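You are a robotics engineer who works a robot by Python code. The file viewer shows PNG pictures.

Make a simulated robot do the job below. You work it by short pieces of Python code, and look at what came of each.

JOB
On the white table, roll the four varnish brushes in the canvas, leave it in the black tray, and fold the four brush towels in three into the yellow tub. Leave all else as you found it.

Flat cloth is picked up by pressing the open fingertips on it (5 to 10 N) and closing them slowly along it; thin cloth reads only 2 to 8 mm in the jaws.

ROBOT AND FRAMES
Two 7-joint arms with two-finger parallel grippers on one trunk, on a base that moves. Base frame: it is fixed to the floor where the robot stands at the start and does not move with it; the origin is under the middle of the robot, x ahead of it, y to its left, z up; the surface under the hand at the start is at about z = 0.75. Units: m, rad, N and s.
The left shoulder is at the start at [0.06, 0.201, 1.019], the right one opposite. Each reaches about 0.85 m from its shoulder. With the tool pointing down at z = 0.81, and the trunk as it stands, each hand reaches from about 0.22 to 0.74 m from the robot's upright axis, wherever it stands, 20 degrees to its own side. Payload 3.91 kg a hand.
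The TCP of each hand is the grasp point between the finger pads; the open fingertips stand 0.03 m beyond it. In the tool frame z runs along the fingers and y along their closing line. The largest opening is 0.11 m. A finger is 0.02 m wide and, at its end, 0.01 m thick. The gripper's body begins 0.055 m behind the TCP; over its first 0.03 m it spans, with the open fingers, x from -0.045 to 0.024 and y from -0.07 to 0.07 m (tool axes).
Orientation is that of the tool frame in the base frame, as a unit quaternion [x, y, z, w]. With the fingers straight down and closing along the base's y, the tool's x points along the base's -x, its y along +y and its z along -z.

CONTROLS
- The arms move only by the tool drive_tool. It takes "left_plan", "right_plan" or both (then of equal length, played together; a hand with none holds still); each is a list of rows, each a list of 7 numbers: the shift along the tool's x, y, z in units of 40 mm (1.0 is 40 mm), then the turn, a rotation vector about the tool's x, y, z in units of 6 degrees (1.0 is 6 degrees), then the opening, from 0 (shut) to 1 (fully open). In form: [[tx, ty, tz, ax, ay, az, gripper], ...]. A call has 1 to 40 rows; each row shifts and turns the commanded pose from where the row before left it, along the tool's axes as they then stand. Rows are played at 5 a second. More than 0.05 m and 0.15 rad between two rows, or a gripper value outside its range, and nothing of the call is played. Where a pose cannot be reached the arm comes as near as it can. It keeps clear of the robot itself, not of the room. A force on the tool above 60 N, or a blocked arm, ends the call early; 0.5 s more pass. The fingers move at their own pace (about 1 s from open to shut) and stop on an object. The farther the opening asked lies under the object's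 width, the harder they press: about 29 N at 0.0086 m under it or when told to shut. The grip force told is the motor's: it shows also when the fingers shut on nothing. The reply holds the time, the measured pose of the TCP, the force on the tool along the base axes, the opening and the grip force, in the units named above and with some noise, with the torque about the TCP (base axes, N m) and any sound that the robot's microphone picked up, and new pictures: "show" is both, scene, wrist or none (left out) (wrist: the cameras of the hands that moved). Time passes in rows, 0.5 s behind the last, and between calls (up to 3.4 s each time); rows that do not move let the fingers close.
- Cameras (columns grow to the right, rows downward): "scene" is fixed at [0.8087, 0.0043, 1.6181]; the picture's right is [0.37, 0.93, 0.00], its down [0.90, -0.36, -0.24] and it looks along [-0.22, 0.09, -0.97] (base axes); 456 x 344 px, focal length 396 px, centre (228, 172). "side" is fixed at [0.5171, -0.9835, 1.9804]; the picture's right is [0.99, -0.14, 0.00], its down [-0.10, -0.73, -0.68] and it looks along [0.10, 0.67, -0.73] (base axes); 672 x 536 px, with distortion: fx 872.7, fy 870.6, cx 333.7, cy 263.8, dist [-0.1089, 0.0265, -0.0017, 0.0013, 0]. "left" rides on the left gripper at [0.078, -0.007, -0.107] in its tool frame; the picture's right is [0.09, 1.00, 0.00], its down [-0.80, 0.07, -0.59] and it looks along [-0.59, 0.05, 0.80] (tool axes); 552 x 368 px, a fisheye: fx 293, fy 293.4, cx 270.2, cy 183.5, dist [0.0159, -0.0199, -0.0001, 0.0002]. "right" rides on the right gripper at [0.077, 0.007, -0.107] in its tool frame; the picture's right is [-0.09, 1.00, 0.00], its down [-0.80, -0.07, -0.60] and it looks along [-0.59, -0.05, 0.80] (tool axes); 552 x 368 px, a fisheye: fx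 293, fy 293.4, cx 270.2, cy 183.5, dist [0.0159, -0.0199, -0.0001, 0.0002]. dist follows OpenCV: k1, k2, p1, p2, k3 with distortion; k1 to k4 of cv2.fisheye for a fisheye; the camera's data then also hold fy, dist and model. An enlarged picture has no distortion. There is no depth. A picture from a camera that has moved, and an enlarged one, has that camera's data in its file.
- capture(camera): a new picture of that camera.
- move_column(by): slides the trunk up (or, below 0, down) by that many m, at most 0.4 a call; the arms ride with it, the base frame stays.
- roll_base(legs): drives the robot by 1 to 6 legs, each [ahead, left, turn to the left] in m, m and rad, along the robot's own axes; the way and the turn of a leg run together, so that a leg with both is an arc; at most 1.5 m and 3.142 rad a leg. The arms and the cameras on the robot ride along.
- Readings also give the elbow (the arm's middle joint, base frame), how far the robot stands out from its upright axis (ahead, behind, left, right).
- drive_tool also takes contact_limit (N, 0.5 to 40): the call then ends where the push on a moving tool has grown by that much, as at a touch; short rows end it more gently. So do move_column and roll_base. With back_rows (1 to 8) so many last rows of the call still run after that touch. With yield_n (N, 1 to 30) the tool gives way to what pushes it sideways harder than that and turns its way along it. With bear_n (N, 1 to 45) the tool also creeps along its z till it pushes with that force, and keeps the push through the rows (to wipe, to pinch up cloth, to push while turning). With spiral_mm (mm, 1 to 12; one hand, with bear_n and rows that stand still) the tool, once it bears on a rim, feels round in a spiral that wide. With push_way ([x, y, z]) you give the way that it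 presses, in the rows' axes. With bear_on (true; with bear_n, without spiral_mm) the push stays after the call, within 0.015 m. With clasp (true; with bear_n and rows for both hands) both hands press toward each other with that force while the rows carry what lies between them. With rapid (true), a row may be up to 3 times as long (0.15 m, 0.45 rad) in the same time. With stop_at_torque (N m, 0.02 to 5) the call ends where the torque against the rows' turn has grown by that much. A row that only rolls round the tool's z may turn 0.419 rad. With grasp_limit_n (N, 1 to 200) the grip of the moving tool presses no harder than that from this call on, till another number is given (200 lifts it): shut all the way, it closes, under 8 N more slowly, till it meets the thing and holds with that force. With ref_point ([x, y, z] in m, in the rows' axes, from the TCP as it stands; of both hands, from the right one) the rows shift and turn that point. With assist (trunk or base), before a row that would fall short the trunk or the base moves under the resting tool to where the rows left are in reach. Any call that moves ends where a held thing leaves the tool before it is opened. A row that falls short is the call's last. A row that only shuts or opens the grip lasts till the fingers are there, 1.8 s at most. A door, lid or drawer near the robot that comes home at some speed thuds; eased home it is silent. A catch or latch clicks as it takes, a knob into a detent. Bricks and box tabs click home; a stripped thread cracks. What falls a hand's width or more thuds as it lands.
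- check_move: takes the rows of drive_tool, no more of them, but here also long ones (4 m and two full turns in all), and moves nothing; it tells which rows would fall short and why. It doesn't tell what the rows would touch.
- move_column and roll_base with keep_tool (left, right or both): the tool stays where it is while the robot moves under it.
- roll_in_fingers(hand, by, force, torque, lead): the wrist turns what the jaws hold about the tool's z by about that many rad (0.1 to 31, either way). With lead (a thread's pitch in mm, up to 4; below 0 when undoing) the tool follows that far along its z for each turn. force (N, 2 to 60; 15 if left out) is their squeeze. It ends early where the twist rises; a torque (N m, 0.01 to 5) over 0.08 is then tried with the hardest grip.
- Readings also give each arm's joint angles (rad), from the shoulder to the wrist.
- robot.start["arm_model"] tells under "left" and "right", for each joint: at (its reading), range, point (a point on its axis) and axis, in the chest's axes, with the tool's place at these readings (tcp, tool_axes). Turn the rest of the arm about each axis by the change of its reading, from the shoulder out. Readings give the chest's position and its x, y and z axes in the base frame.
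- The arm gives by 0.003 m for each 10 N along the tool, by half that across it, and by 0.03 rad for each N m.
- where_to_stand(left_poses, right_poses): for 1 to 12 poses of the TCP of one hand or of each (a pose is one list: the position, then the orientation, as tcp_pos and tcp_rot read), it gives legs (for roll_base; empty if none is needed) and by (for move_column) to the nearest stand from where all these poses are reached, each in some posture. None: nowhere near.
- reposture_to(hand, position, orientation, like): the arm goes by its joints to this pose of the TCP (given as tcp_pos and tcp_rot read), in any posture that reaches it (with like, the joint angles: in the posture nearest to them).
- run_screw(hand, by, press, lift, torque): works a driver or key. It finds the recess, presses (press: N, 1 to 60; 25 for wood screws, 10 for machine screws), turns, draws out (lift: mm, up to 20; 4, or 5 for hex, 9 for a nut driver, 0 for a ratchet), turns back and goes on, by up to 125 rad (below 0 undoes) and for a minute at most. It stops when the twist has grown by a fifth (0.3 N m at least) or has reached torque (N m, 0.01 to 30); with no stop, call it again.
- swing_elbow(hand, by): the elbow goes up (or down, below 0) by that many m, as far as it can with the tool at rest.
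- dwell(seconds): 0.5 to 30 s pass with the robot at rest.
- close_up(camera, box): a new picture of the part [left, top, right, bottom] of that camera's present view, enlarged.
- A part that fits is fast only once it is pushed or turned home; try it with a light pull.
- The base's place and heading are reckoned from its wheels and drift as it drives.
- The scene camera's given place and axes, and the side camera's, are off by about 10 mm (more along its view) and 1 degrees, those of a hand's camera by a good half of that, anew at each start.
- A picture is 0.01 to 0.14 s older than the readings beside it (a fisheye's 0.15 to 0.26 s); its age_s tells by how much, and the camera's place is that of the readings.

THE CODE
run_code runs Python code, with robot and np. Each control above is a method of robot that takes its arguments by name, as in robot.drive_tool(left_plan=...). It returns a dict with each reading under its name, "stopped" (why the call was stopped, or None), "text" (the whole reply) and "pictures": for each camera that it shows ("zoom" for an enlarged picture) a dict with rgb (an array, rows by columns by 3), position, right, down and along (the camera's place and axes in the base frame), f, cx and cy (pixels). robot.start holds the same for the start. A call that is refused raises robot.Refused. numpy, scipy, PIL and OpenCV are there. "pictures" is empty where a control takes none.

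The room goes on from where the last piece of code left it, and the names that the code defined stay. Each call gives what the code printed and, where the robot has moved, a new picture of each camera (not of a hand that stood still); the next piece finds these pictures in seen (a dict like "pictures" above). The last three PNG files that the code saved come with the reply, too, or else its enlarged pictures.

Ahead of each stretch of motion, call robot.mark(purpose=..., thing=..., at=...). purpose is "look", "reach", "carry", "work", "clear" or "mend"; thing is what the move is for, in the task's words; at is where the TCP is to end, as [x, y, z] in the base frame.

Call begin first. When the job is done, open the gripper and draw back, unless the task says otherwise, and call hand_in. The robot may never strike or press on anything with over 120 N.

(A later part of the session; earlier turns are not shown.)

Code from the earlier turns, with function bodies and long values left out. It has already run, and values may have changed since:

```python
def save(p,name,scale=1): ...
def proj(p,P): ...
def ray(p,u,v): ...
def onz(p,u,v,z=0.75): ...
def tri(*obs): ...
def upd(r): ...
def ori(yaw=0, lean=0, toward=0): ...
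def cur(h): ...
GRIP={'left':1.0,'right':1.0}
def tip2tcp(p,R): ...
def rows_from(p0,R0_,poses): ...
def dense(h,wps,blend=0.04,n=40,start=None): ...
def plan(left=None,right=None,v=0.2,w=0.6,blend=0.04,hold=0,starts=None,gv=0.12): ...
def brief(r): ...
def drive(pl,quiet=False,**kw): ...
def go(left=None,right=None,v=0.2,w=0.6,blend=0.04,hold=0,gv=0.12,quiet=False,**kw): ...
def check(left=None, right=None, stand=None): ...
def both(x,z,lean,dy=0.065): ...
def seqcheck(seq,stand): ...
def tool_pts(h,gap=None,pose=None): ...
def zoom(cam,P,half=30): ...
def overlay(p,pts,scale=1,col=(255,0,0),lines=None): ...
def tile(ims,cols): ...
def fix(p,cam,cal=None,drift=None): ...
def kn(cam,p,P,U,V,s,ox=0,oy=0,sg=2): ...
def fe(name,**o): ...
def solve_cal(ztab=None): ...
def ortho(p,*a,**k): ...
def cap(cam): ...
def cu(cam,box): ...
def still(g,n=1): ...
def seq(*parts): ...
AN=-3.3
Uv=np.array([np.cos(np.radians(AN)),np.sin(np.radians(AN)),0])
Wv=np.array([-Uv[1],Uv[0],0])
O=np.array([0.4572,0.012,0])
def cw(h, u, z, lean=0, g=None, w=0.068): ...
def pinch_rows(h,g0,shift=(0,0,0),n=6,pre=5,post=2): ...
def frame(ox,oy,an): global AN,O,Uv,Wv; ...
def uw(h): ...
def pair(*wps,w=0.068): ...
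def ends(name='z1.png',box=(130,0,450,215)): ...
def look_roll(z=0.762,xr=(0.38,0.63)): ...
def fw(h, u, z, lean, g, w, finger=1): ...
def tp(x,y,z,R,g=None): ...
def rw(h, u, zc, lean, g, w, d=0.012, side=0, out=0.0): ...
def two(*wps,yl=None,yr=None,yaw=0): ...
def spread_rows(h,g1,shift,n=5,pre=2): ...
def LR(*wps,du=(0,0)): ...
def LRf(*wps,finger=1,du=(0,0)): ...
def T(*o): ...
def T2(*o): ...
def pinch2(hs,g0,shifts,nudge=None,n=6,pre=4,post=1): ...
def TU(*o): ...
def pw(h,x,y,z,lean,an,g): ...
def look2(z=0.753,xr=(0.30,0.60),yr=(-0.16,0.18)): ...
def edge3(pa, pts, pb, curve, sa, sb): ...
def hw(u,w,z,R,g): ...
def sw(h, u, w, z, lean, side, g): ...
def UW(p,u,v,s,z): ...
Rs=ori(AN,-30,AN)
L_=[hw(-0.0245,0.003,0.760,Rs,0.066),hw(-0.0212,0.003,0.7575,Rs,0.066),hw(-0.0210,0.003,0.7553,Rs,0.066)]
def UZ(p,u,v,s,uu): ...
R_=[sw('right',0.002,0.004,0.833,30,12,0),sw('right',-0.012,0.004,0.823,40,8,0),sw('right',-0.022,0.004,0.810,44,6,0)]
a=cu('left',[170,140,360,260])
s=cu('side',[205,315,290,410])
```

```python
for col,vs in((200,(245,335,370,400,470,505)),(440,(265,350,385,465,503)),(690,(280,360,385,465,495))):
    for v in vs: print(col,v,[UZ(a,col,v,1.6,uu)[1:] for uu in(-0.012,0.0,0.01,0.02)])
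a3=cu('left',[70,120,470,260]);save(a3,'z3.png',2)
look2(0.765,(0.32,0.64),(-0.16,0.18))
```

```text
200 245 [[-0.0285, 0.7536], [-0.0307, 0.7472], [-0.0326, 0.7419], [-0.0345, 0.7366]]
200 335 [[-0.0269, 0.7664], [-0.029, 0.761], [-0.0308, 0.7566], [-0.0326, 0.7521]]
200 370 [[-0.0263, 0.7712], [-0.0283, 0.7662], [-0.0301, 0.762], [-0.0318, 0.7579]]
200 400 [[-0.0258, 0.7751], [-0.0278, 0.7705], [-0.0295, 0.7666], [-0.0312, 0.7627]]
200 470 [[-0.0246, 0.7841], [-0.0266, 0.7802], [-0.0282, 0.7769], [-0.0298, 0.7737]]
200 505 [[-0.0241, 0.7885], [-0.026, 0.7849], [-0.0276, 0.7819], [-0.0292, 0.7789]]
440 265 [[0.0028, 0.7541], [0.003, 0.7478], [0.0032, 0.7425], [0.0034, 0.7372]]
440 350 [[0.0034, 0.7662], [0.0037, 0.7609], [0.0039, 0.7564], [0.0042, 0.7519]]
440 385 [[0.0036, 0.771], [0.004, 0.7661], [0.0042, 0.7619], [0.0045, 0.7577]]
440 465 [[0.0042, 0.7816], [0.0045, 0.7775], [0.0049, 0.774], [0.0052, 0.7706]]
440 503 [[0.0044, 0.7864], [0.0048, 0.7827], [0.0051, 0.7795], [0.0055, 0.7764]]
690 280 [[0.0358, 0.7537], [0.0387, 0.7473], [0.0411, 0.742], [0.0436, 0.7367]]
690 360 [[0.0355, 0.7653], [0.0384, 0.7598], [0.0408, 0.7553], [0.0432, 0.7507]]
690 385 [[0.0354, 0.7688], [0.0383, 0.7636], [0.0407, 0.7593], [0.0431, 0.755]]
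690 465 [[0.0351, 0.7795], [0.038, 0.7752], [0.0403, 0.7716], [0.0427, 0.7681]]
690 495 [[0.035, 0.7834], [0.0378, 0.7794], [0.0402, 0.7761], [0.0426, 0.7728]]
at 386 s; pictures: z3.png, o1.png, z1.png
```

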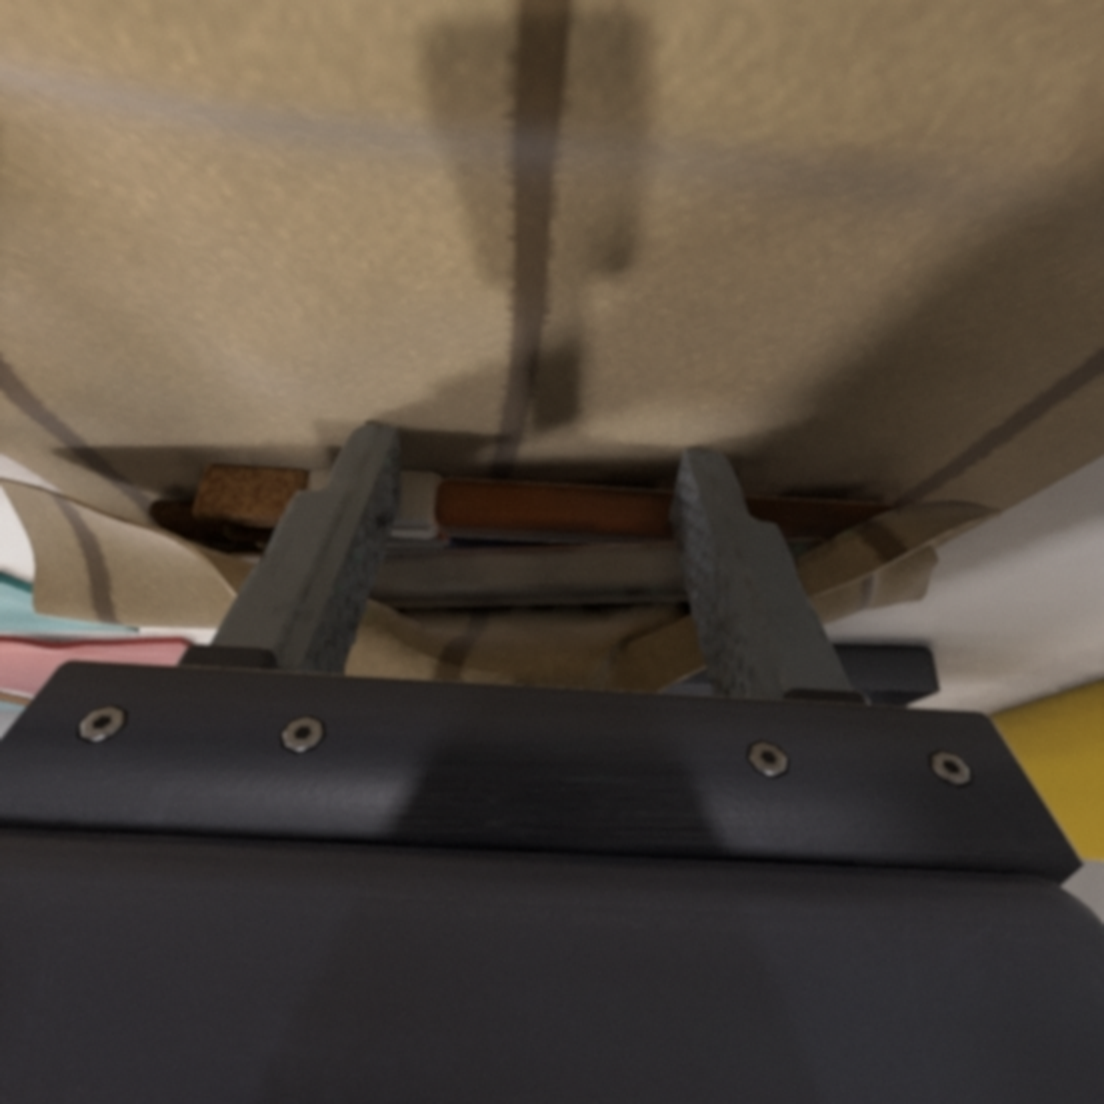

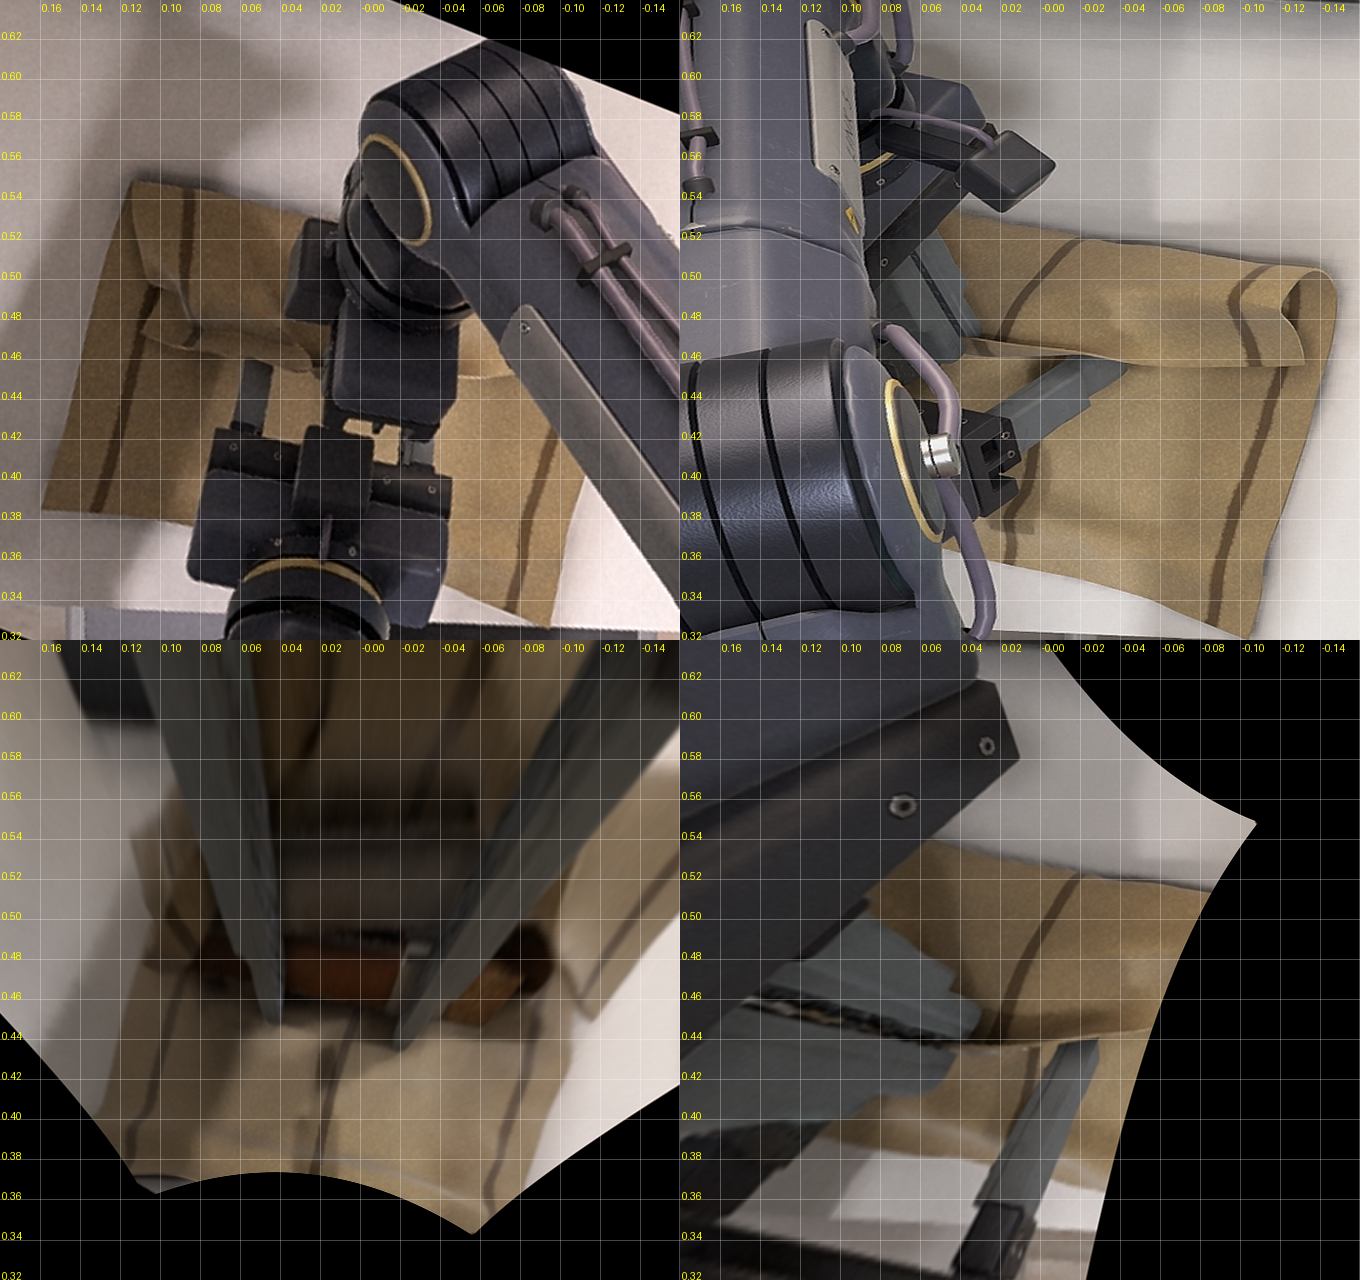

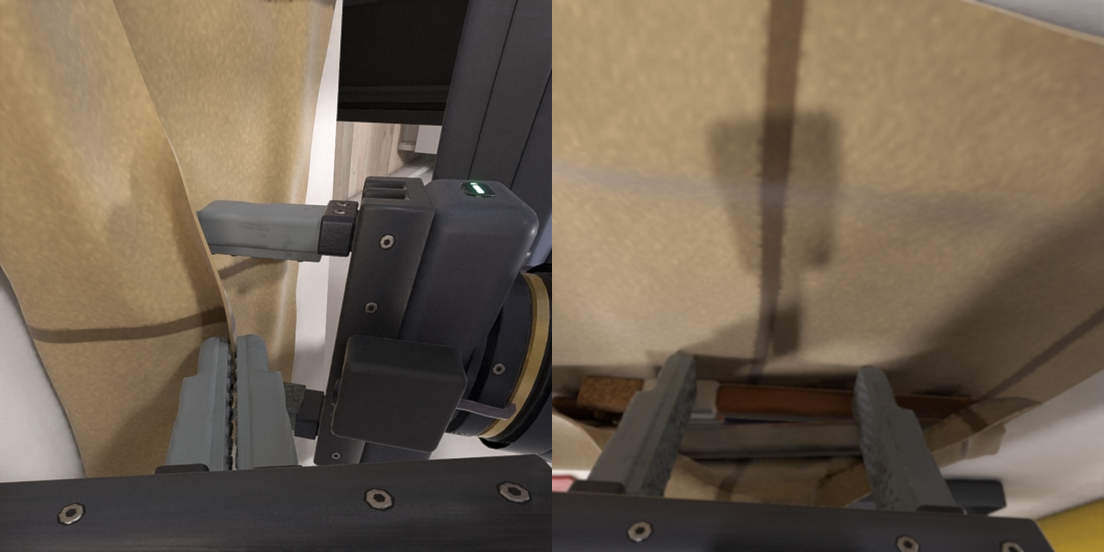

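```python
R_=[sw('right',-0.019,0.004,0.798,40,6,0)]
robot.mark(purpose='work',thing='canvas',at=[float(x) for x in R_[-1][0]])
r=go(right=R_,v=0.02,w=0.25,hold=2)
print(uw('left'),uw('right'))
a=cu('left',[170,140,360,260]);save(a,'z1.png',1.6)
s=cu('side',[205,315,290,410]);save(s,'z2.png',1.3)
```

```text
t=387.7 stopped=None
 left p=[0.4569, 0.0102, 0.7825] F=[0.2, 0.0, 2.2] gap=0.0660 gf=0.0 j=[-0.97, 1.03, -0.47, 2.2, 0.35, -0.3, 0.11]
 right p=[0.4918, 0.0019, 0.8205] F=[-0.1, -0.1, 0.3] gap=0.0018 gf=17.5 j=[-0.13, 1.16, 0.25, 1.27, -0.11, 1.38, -0.92]
 base [0.0583, 0.0003, -0.002] chest z 1.018
 right joints allow a turn about the tool's z of: [4.189, -2.618]
[-0.0205  0.0028  0.7565] [-0.0189  0.0044  0.7977]
at 388 s; pictures: scene, right, side, z1.png, z2.png
```

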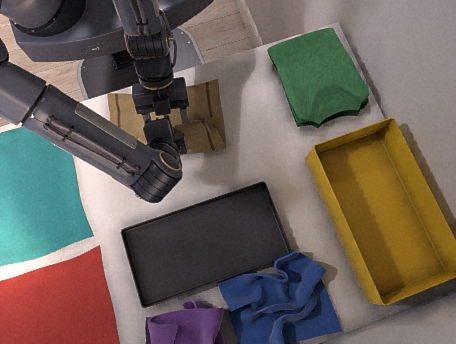

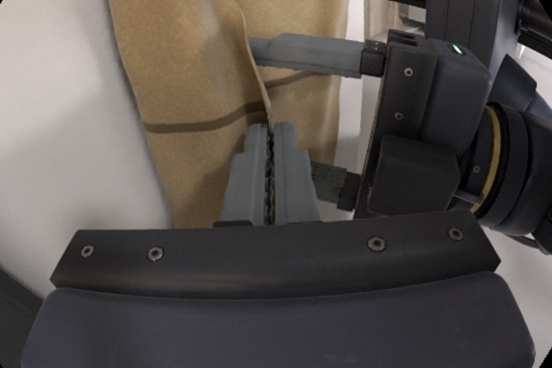

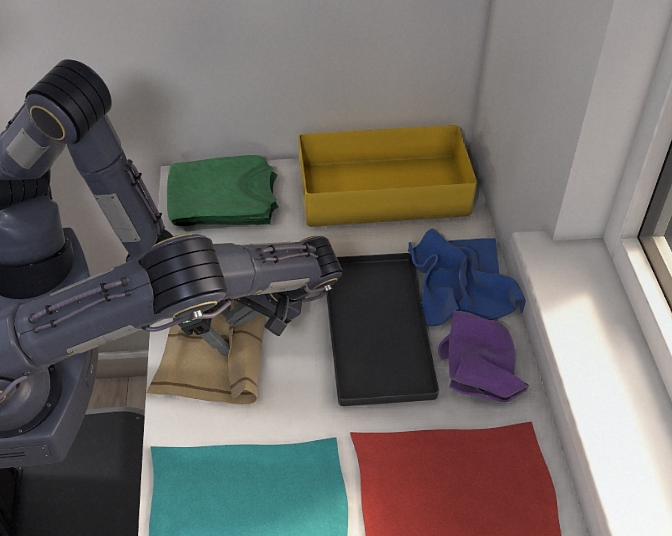

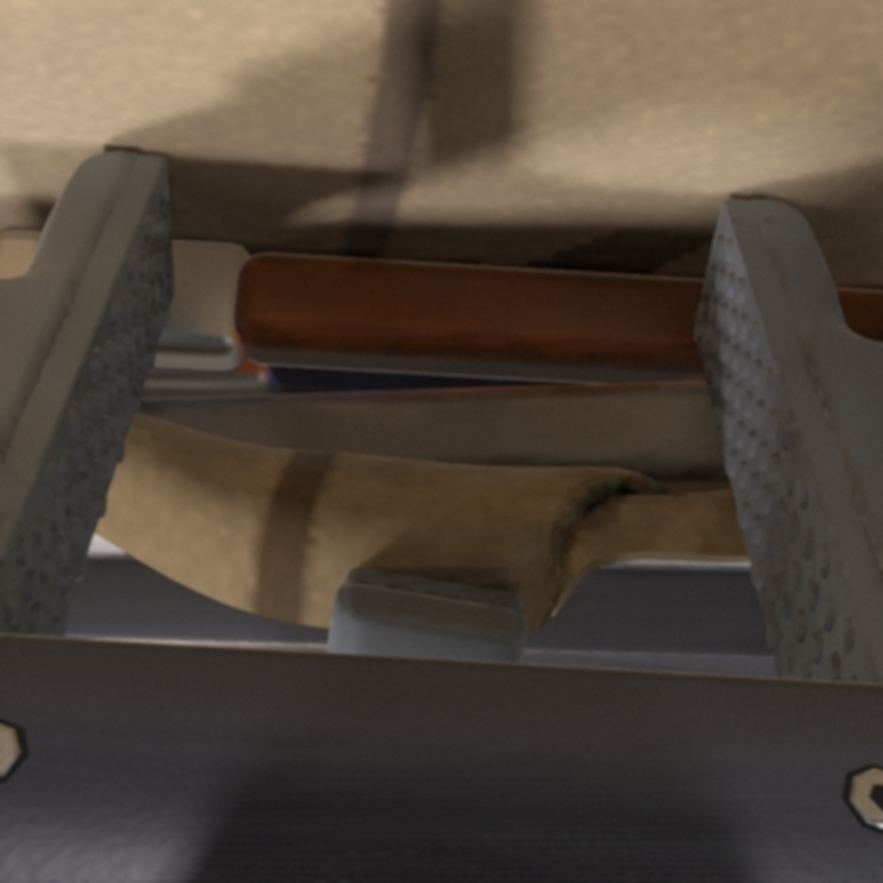

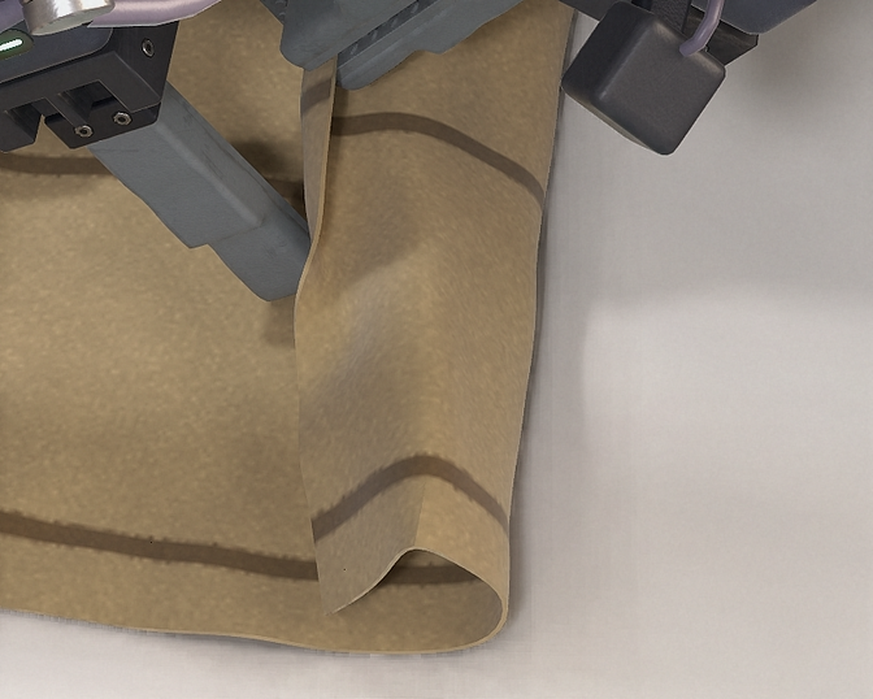

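```python
L_=[hw(-0.0235,0.003,0.7605,Rs,0.066),hw(-0.050,0.006,0.780,Rs,0.066),hw(-0.095,0.05,0.805,ori(AN-35,-18,AN),0.05),cw('left',-0.128,0.80,0,0.036,0.085)]
print(robot.check_move(**plan(left=L_,v=0.1))['text'])
robot.mark(purpose='clear',thing='canvas',at=[float(x) for x in L_[-1][0]])
r=go(left=L_,v=[0.03,0.08,0.15,0.15],w=0.7,blend=0.01,quiet=True)
R_=[sw('right',-0.026,0.004,0.790,15,8,0),sw('right',-0.029,0.004,0.777,-15,10,0),sw('right',-0.029,0.004,0.777,-15,10,0.013),sw('right',-0.042,0.002,0.805,-15,10,0.016)]
print(robot.check_move(**plan(right=R_,v=0.1))['text'])
robot.mark(purpose='work',thing='canvas',at=[float(x) for x in R_[1][0]])
r=go(right=R_,v=0.06,w=0.55,gv=0.03,blend=0.003)
print(uw('left'),uw('right'));look2(0.753,(0.30,0.60),(-0.16,0.18))
```

```text
every row is in reach
every row is in reach
t=394.9 stopped=None
 left p=[0.3833, 0.1099, 0.8292] F=[0.1, -0.4, 0.2] gap=0.0358 gf=0.1 j=[-0.56, 0.6, -0.25, 2.26, -0.45, 0.46, -1.02]
 right p=[0.4414, 0.0076, 0.8337] F=[-0.1, 0.0, 0.1] gap=0.0158 gf=0.2 j=[-0.9, 0.79, -0.36, 2.11, -0.52, 0.2, -0.23]
 base [0.0583, 0.0003, -0.002] chest z 1.018
 right joints allow a turn about the tool's z of: [2.269, -3.142]
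[-0.1282  0.0853  0.7992] [-0.0425  0.0023  0.8051]
at 395 s; pictures: scene, right, left, side, o1.png, z1.png
```

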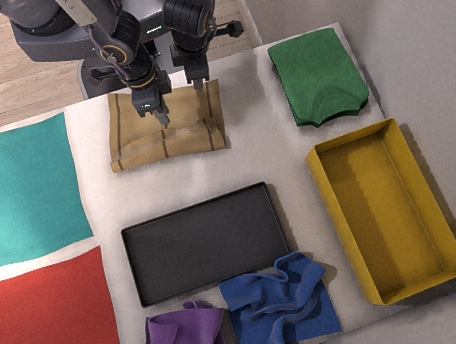

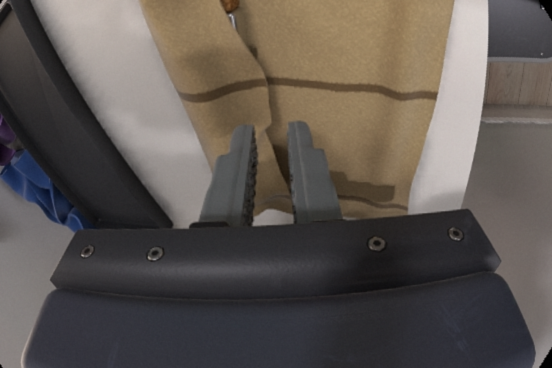

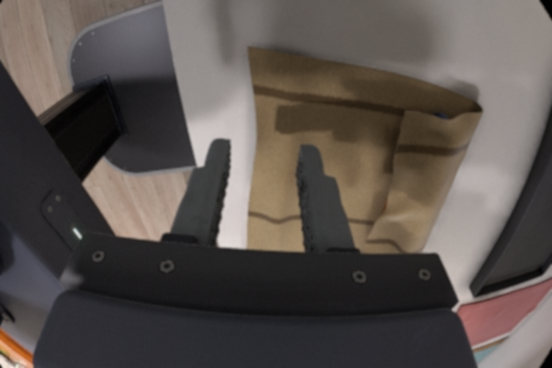

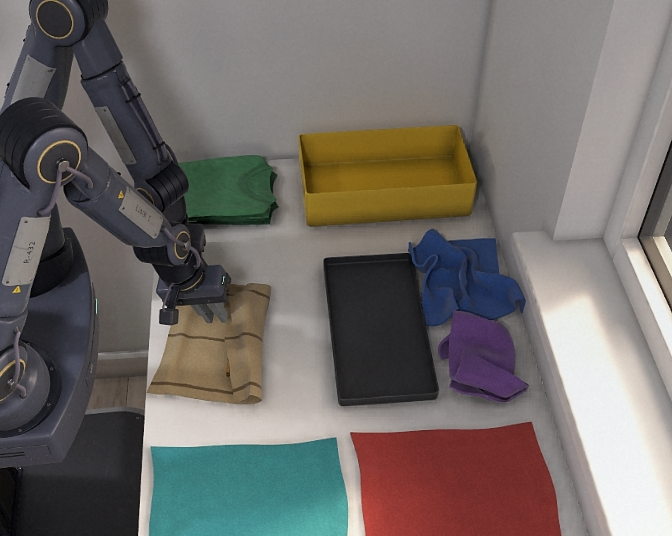

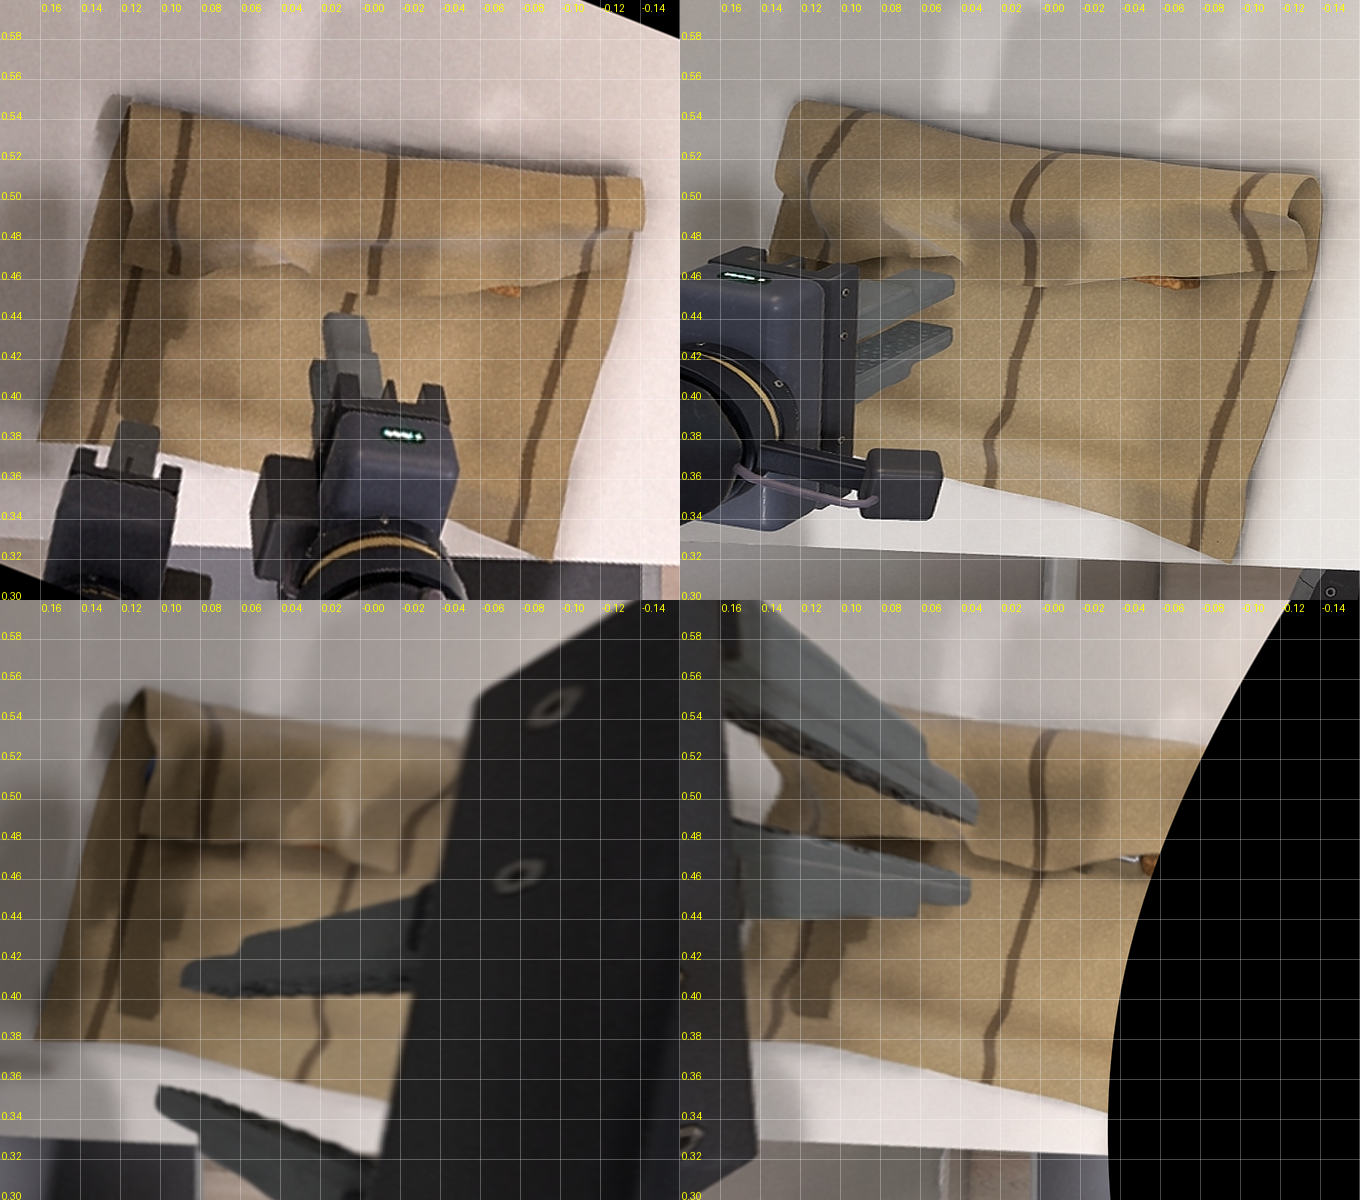

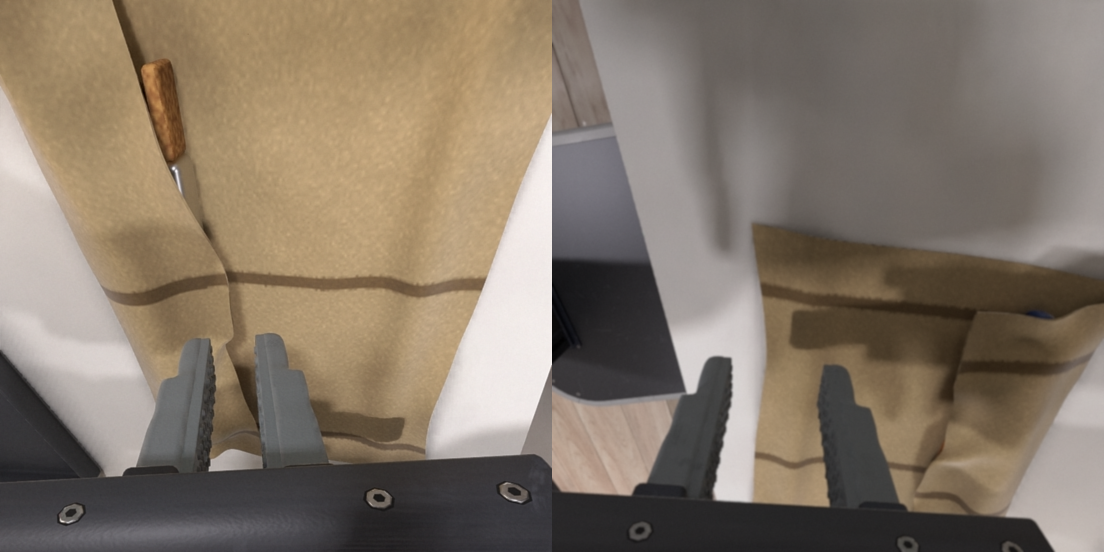

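```python
L_=[cw('left',-0.115,0.790,0,0.036,0.075),cw('left',-0.108,0.775,0,0.036,0.070),cw('left',-0.107,0.763,0,0.036,0.070)]
R_=[cw('right',-0.080,0.805,-8,0.03,0.045),cw('right',-0.112,0.785,0,0.036,0.070),cw('right',-0.113,0.763,0,0.036,0.070)]
print(robot.check_move(**plan(L_,R_,v=0.1))['text'])
robot.mark(purpose='reach',thing='canvas',at=[float(x) for x in R_[-1][0]])
r=go(L_,R_,v=[0.14,0.1,0.06],blend=0.015,hold=1)
print(uw('left'),uw('right'))
tile([ortho(q,(0.30,0.44),(-0.12,0.18),z=0.753,res=0.0003,grid=0.01) for q in(cap('left'),cap('right'))],1).save('o1.png');ends()
```

```text
every row is in reach
t=397.1 stopped=None
 left p=[0.4004, 0.091, 0.7932] F=[0.0, 0.1, 0.1] gap=0.0358 gf=0.1 j=[-0.55, 0.76, -0.25, 2.19, -0.45, 0.36, -0.99]
 right p=[0.3657, -0.0452, 0.7928] F=[-0.1, 0.2, 0.2] gap=0.0358 gf=0.0 j=[-0.71, 0.81, -0.21, 2.22, -0.45, 0.34, -0.37]
 base [0.0583, 0.0003, -0.002] chest z 1.018
 left joints allow a turn about the tool's z of: [2.618, -4.712] | right joints allow a turn about the tool's z of: [4.887, -3.316]
[-0.1074  0.07    0.7632] [-0.1131 -0.0703  0.7628]
at 397 s; pictures: scene, right, left, side, o1.png, z1.png
```

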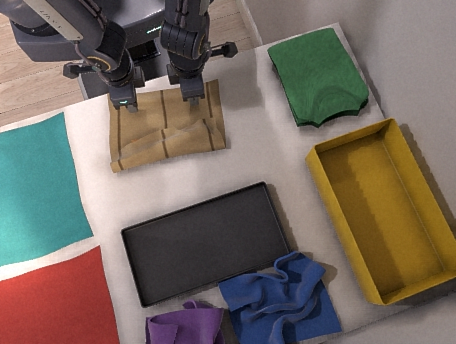

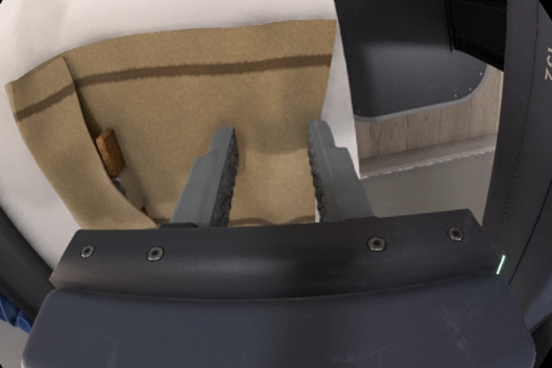

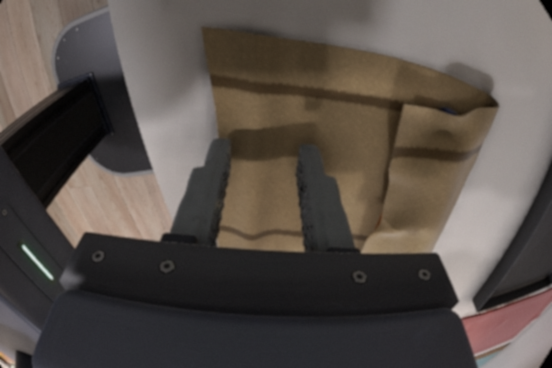

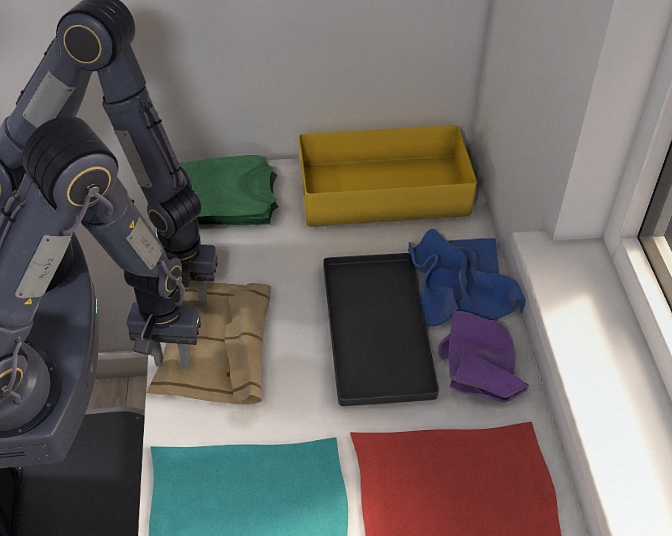

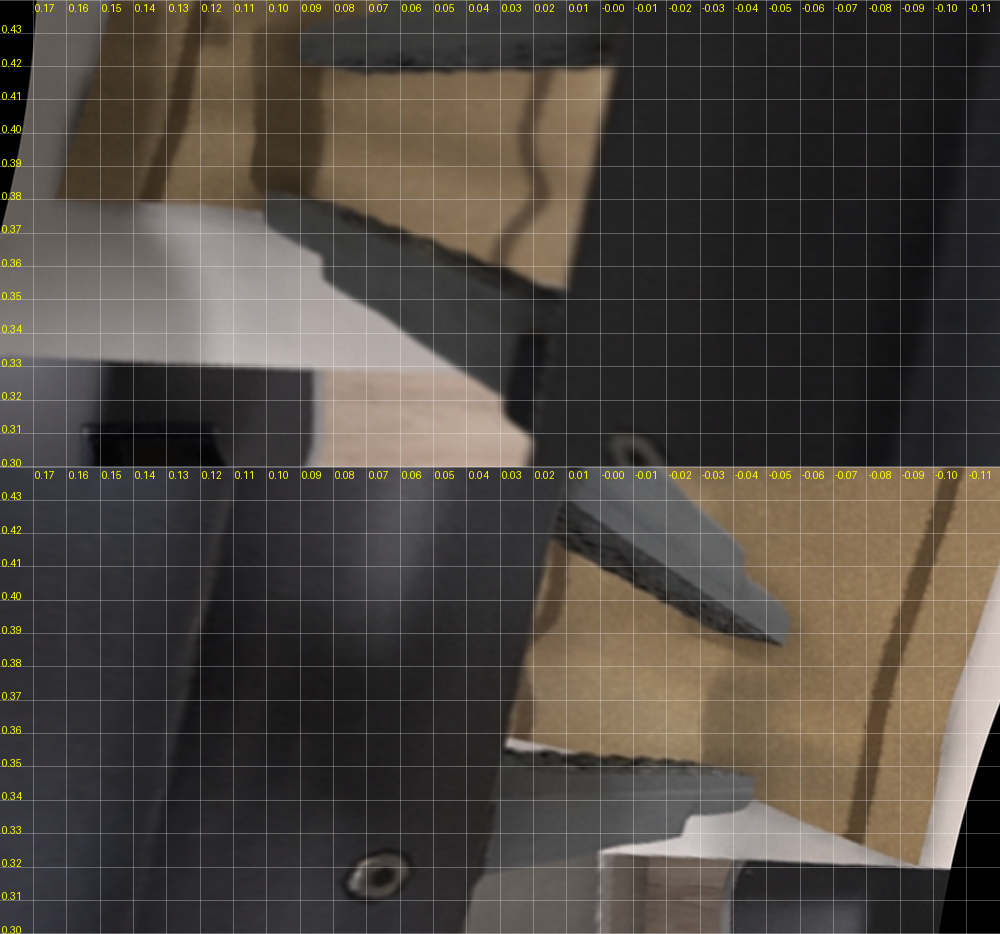

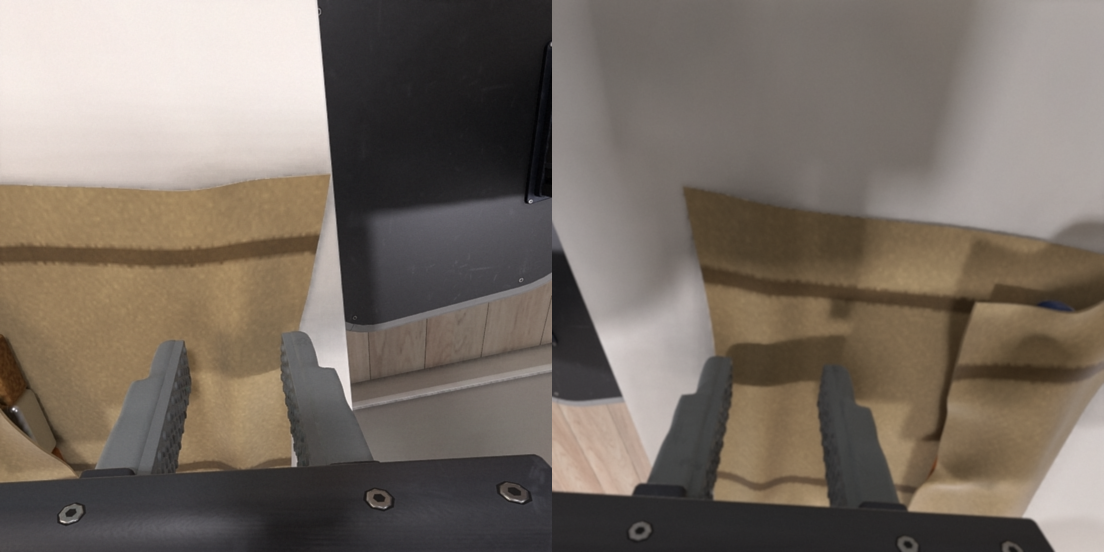

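```python
robot.mark(purpose='work',thing='canvas',at=[float(x) for x in cw('right',-0.095,0.752,0,0,0.070)[0]])
r=go([cw('left',-0.1065,0.755,0,0.036,0.070)],[cw('right',-0.1125,0.755,0,0.036,0.070)],v=0.04,quiet=True)
r=drive(pinch2(('left','right'),0.036,{'left':Uv*0.018,'right':Uv*0.018}),bear_n=7.5)
GRIP['left']=0;GRIP['right']=0
print(uw('left'),uw('right'));ends()
```

```text
t=401.0 stopped=None
 left p=[0.4183, 0.0862, 0.7816] F=[-1.4, 0.2, 7.9] gap=0.0022 gf=23.3 j=[-0.51, 0.82, -0.22, 2.11, -0.45, 0.38, -1.0]
 right p=[0.3839, -0.0488, 0.7815] F=[-1.9, -0.3, 7.7] gap=0.0022 gf=29.0 j=[-0.65, 0.85, -0.21, 2.17, -0.47, 0.34, -0.41]
 base [0.0583, 0.0003, -0.002] chest z 1.018
 left joints allow a turn about the tool's z of: [2.618, -4.538] | right joints allow a turn about the tool's z of: [4.887, -3.316]
[-0.0892  0.0691  0.7516] [-0.0946 -0.07    0.7515]
at 401 s; pictures: scene, right, left, side, z1.png
```

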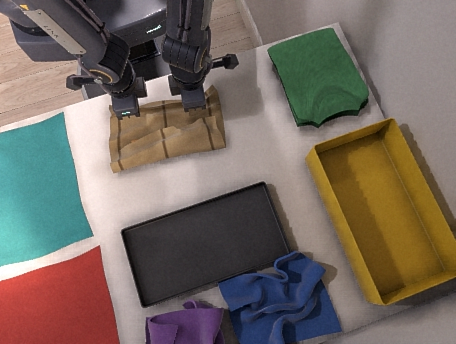

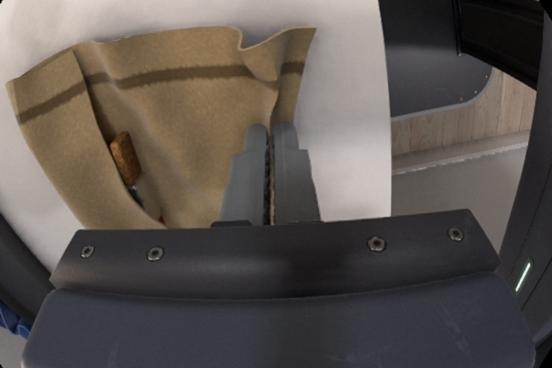

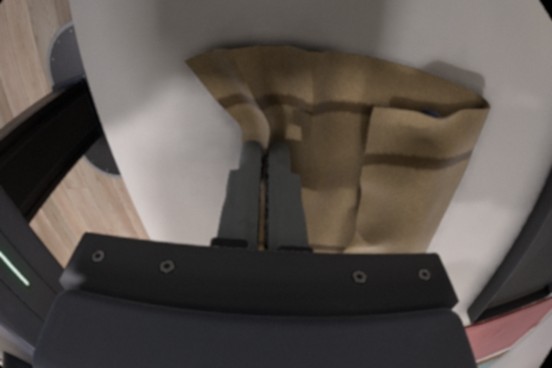

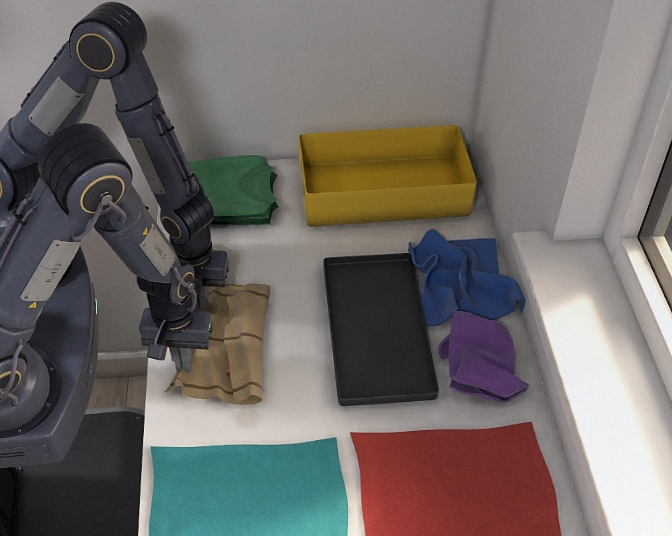

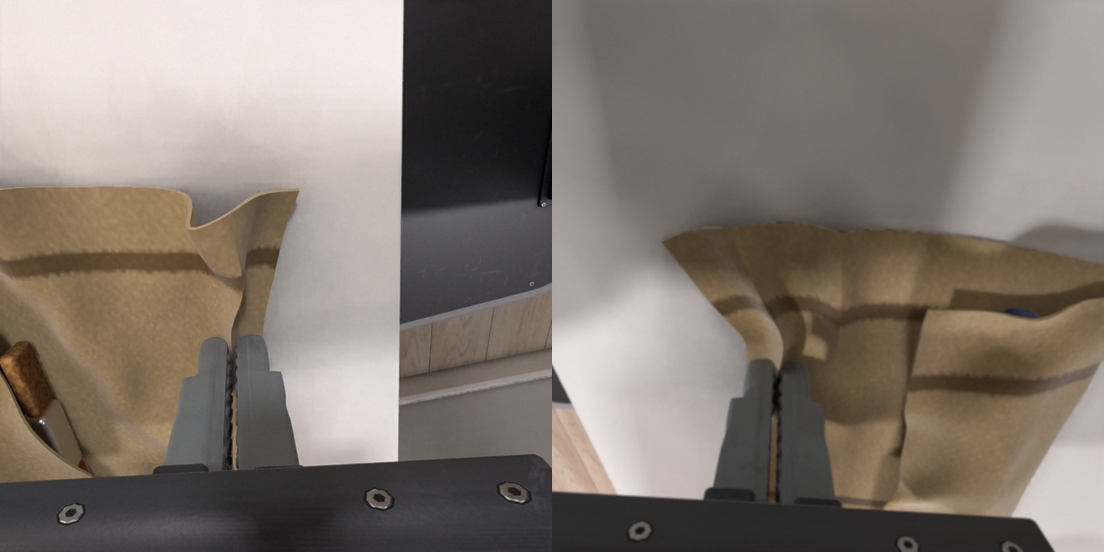

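```python
def arcp(r,ang,c=(-0.014,0.752)): return c[0]+r*np.cos(np.radians(ang)),c[1]+r*np.sin(np.radians(ang))
def flap(h,r):
    P=[(*arcp(r,165),-10),(*arcp(r,135),-10),(*arcp(r,100),5),(*arcp(r,70),25),(*arcp(r-41,28,(0.008,0.784)),42)]
    return [cw(h,u,z+0.002,l,0,0.0695) for u,z,l in P]
L_=flap('left',0.074);R_=flap('right',0.080)
print(robot.check_move(**plan(L_,R_,v=0.08))['text'])
robot.mark(purpose='work',thing='canvas',at=[float(x) for x in R_[-1][0]])
r=go(L_,R_,v=0.08,w=0.5,blend=0.012,hold=1)
print(uw('left'),uw('right'));look2(0.77,(0.38,0.62),(-0.16,0.18))
```

```text
Traceback (most recent call last):
  File "code142", line 6, in <module>
    print(robot.check_move(**plan(L_,R_,v=0.08))['text'])
          ~~~~~~~~~~~~~~~~^^^^^^^^^^^^^^^^^^^^^^
Refused: Expecting ',' delimiter: line 1 column 200001 (char 200000)
at 401 s; pictures: none, as the robot has not moved
```

```python
def flap(h,r):
    P=[(*arcp(r,165),-10),(*arcp(r,135),-10),(*arcp(r,100),5),(*arcp(r,70),25),(*arcp(r-0.041,28,(0.008,0.784)),42)]
    print(np.round(P,3).tolist())
    return [cw(h,u,z+0.002,l,0,0.0695) for u,z,l in P]
L_=flap('left',0.074);R_=flap('right',0.080)
pl=plan(L_,R_,v=0.08,w=0.5,blend=0.012,hold=1)
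t=robot.check_move(**pl)['text'];print(t,len(pl['left_plan']))
assert 'every row' in t and len(pl['left_plan'])<30
robot.mark(purpose='work',thing='canvas',at=[float(x) for x in R_[-1][0]])
r=drive(pl)
print(uw('left'),uw('right'));look2(0.77,(0.38,0.62),(-0.16,0.18))
```

```text
[[-0.085, 0.771, -10.0], [-0.066, 0.804, -10.0], [-0.027, 0.825, 5.0], [0.011, 0.822, 25.0], [0.037, 0.799, 42.0]]
[[-0.091, 0.773, -10.0], [-0.071, 0.809, -10.0], [-0.028, 0.831, 5.0], [0.013, 0.827, 25.0], [0.042, 0.802, 42.0]]
every row is in reach 17
t=404.7 stopped=None
 left p=[0.5622, 0.0557, 0.8221] F=[0.1, -0.6, -0.2] gap=0.0022 gf=23.1 j=[-0.28, 1.36, -0.06, 0.78, -0.18, 1.82, -1.38]
 right p=[0.5378, -0.082, 0.825] F=[0.0, 0.2, 0.4] gap=0.0024 gf=17.9 j=[-0.12, 1.18, 0.02, 1.08, -0.05, 1.61, -1.08]
 base [0.0583, 0.0003, -0.002] chest z 1.018
 left joints allow a turn about the tool's z of: [1.745, -4.887] | right joints allow a turn about the tool's z of: [4.712, -2.269]
[0.0381 0.0694 0.7997] [ 0.0428 -0.0704  0.8027]
at 405 s; pictures: scene, right, left, side, o1.png, z1.png
```

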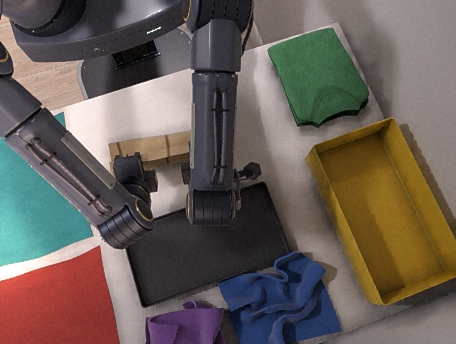

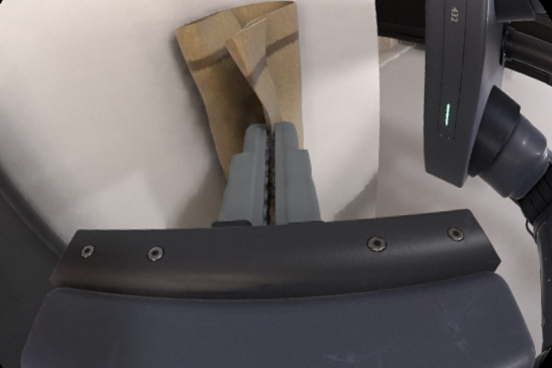

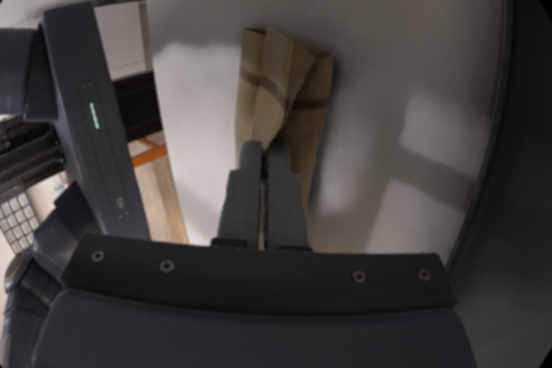

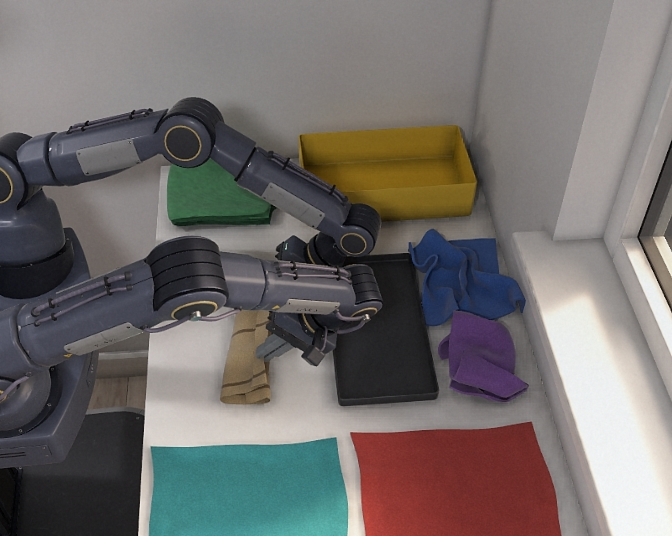

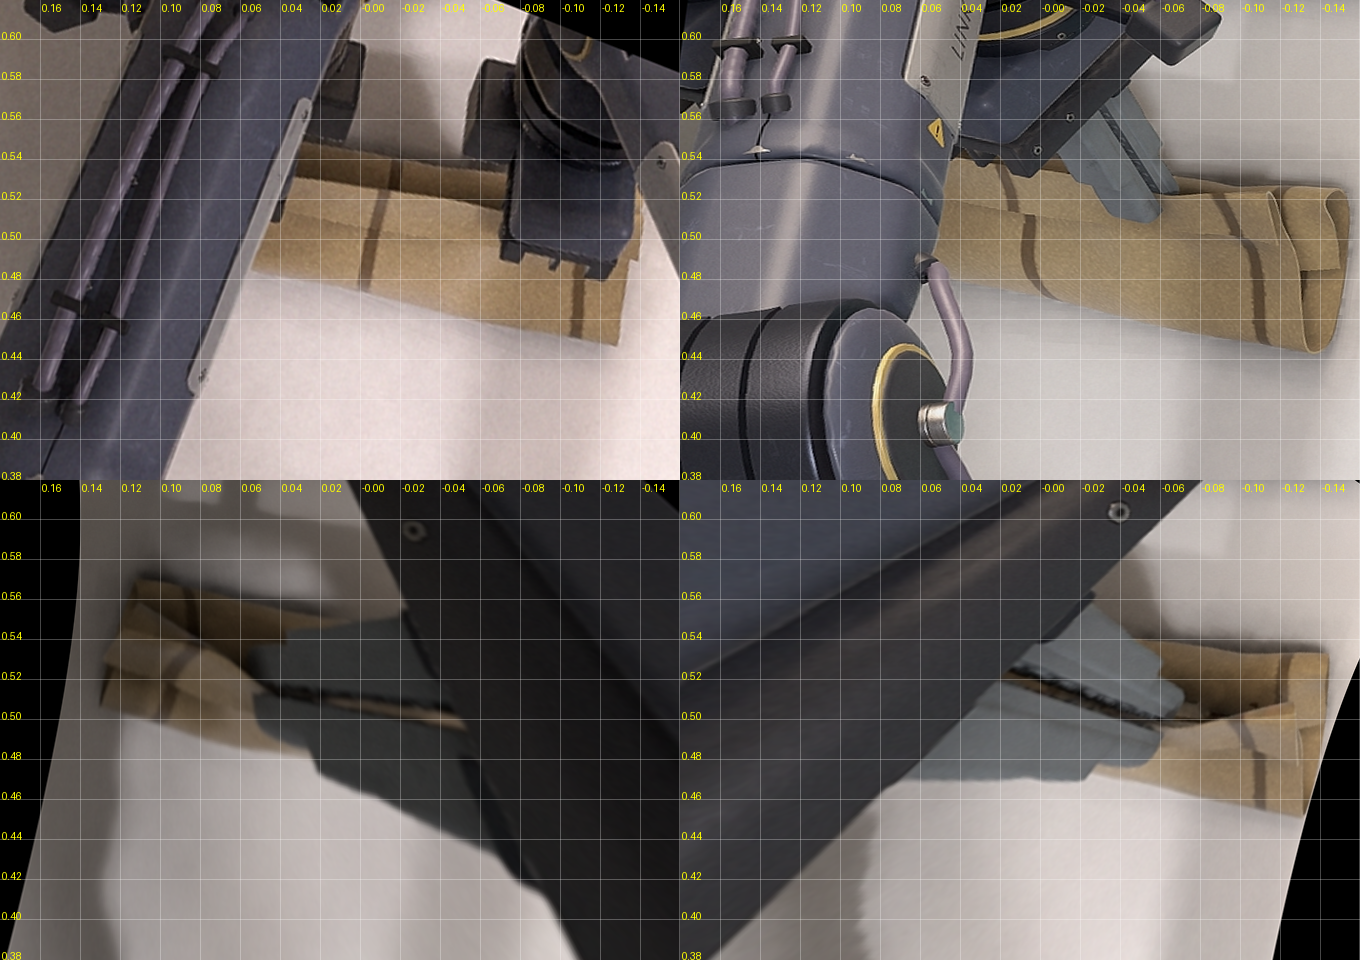

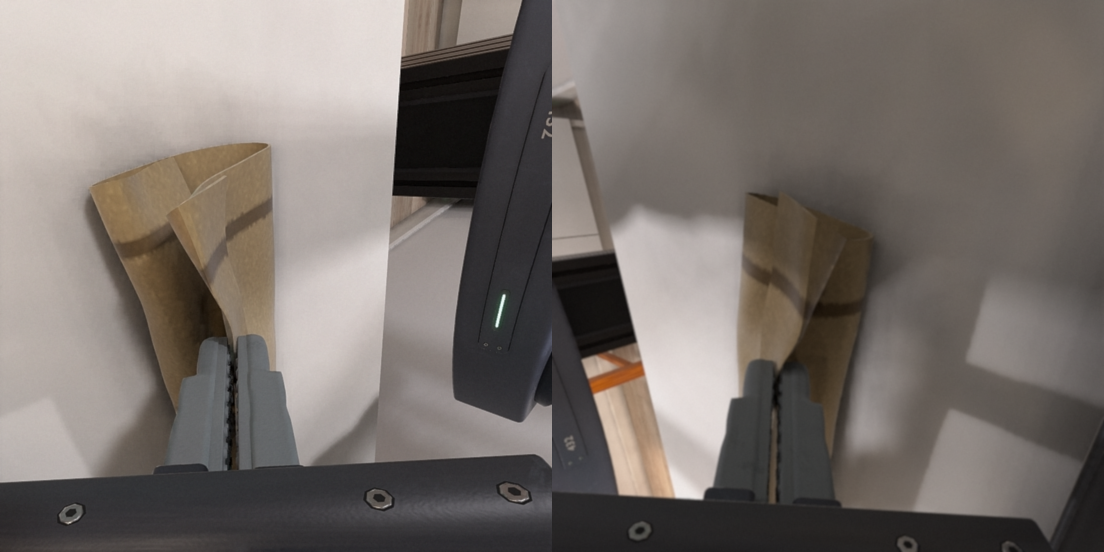

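```python
s=cu('side',[205,315,300,415]);save(s,'z1.png',1.4)
a=cu('left',[220,10,360,160]);save(a,'z2.png',1.4)
c=cu('right',[160,0,330,150]);save(c,'z3.png',1.4)
```

```text
at 405 s; pictures: z1.png, z2.png, z3.png
```

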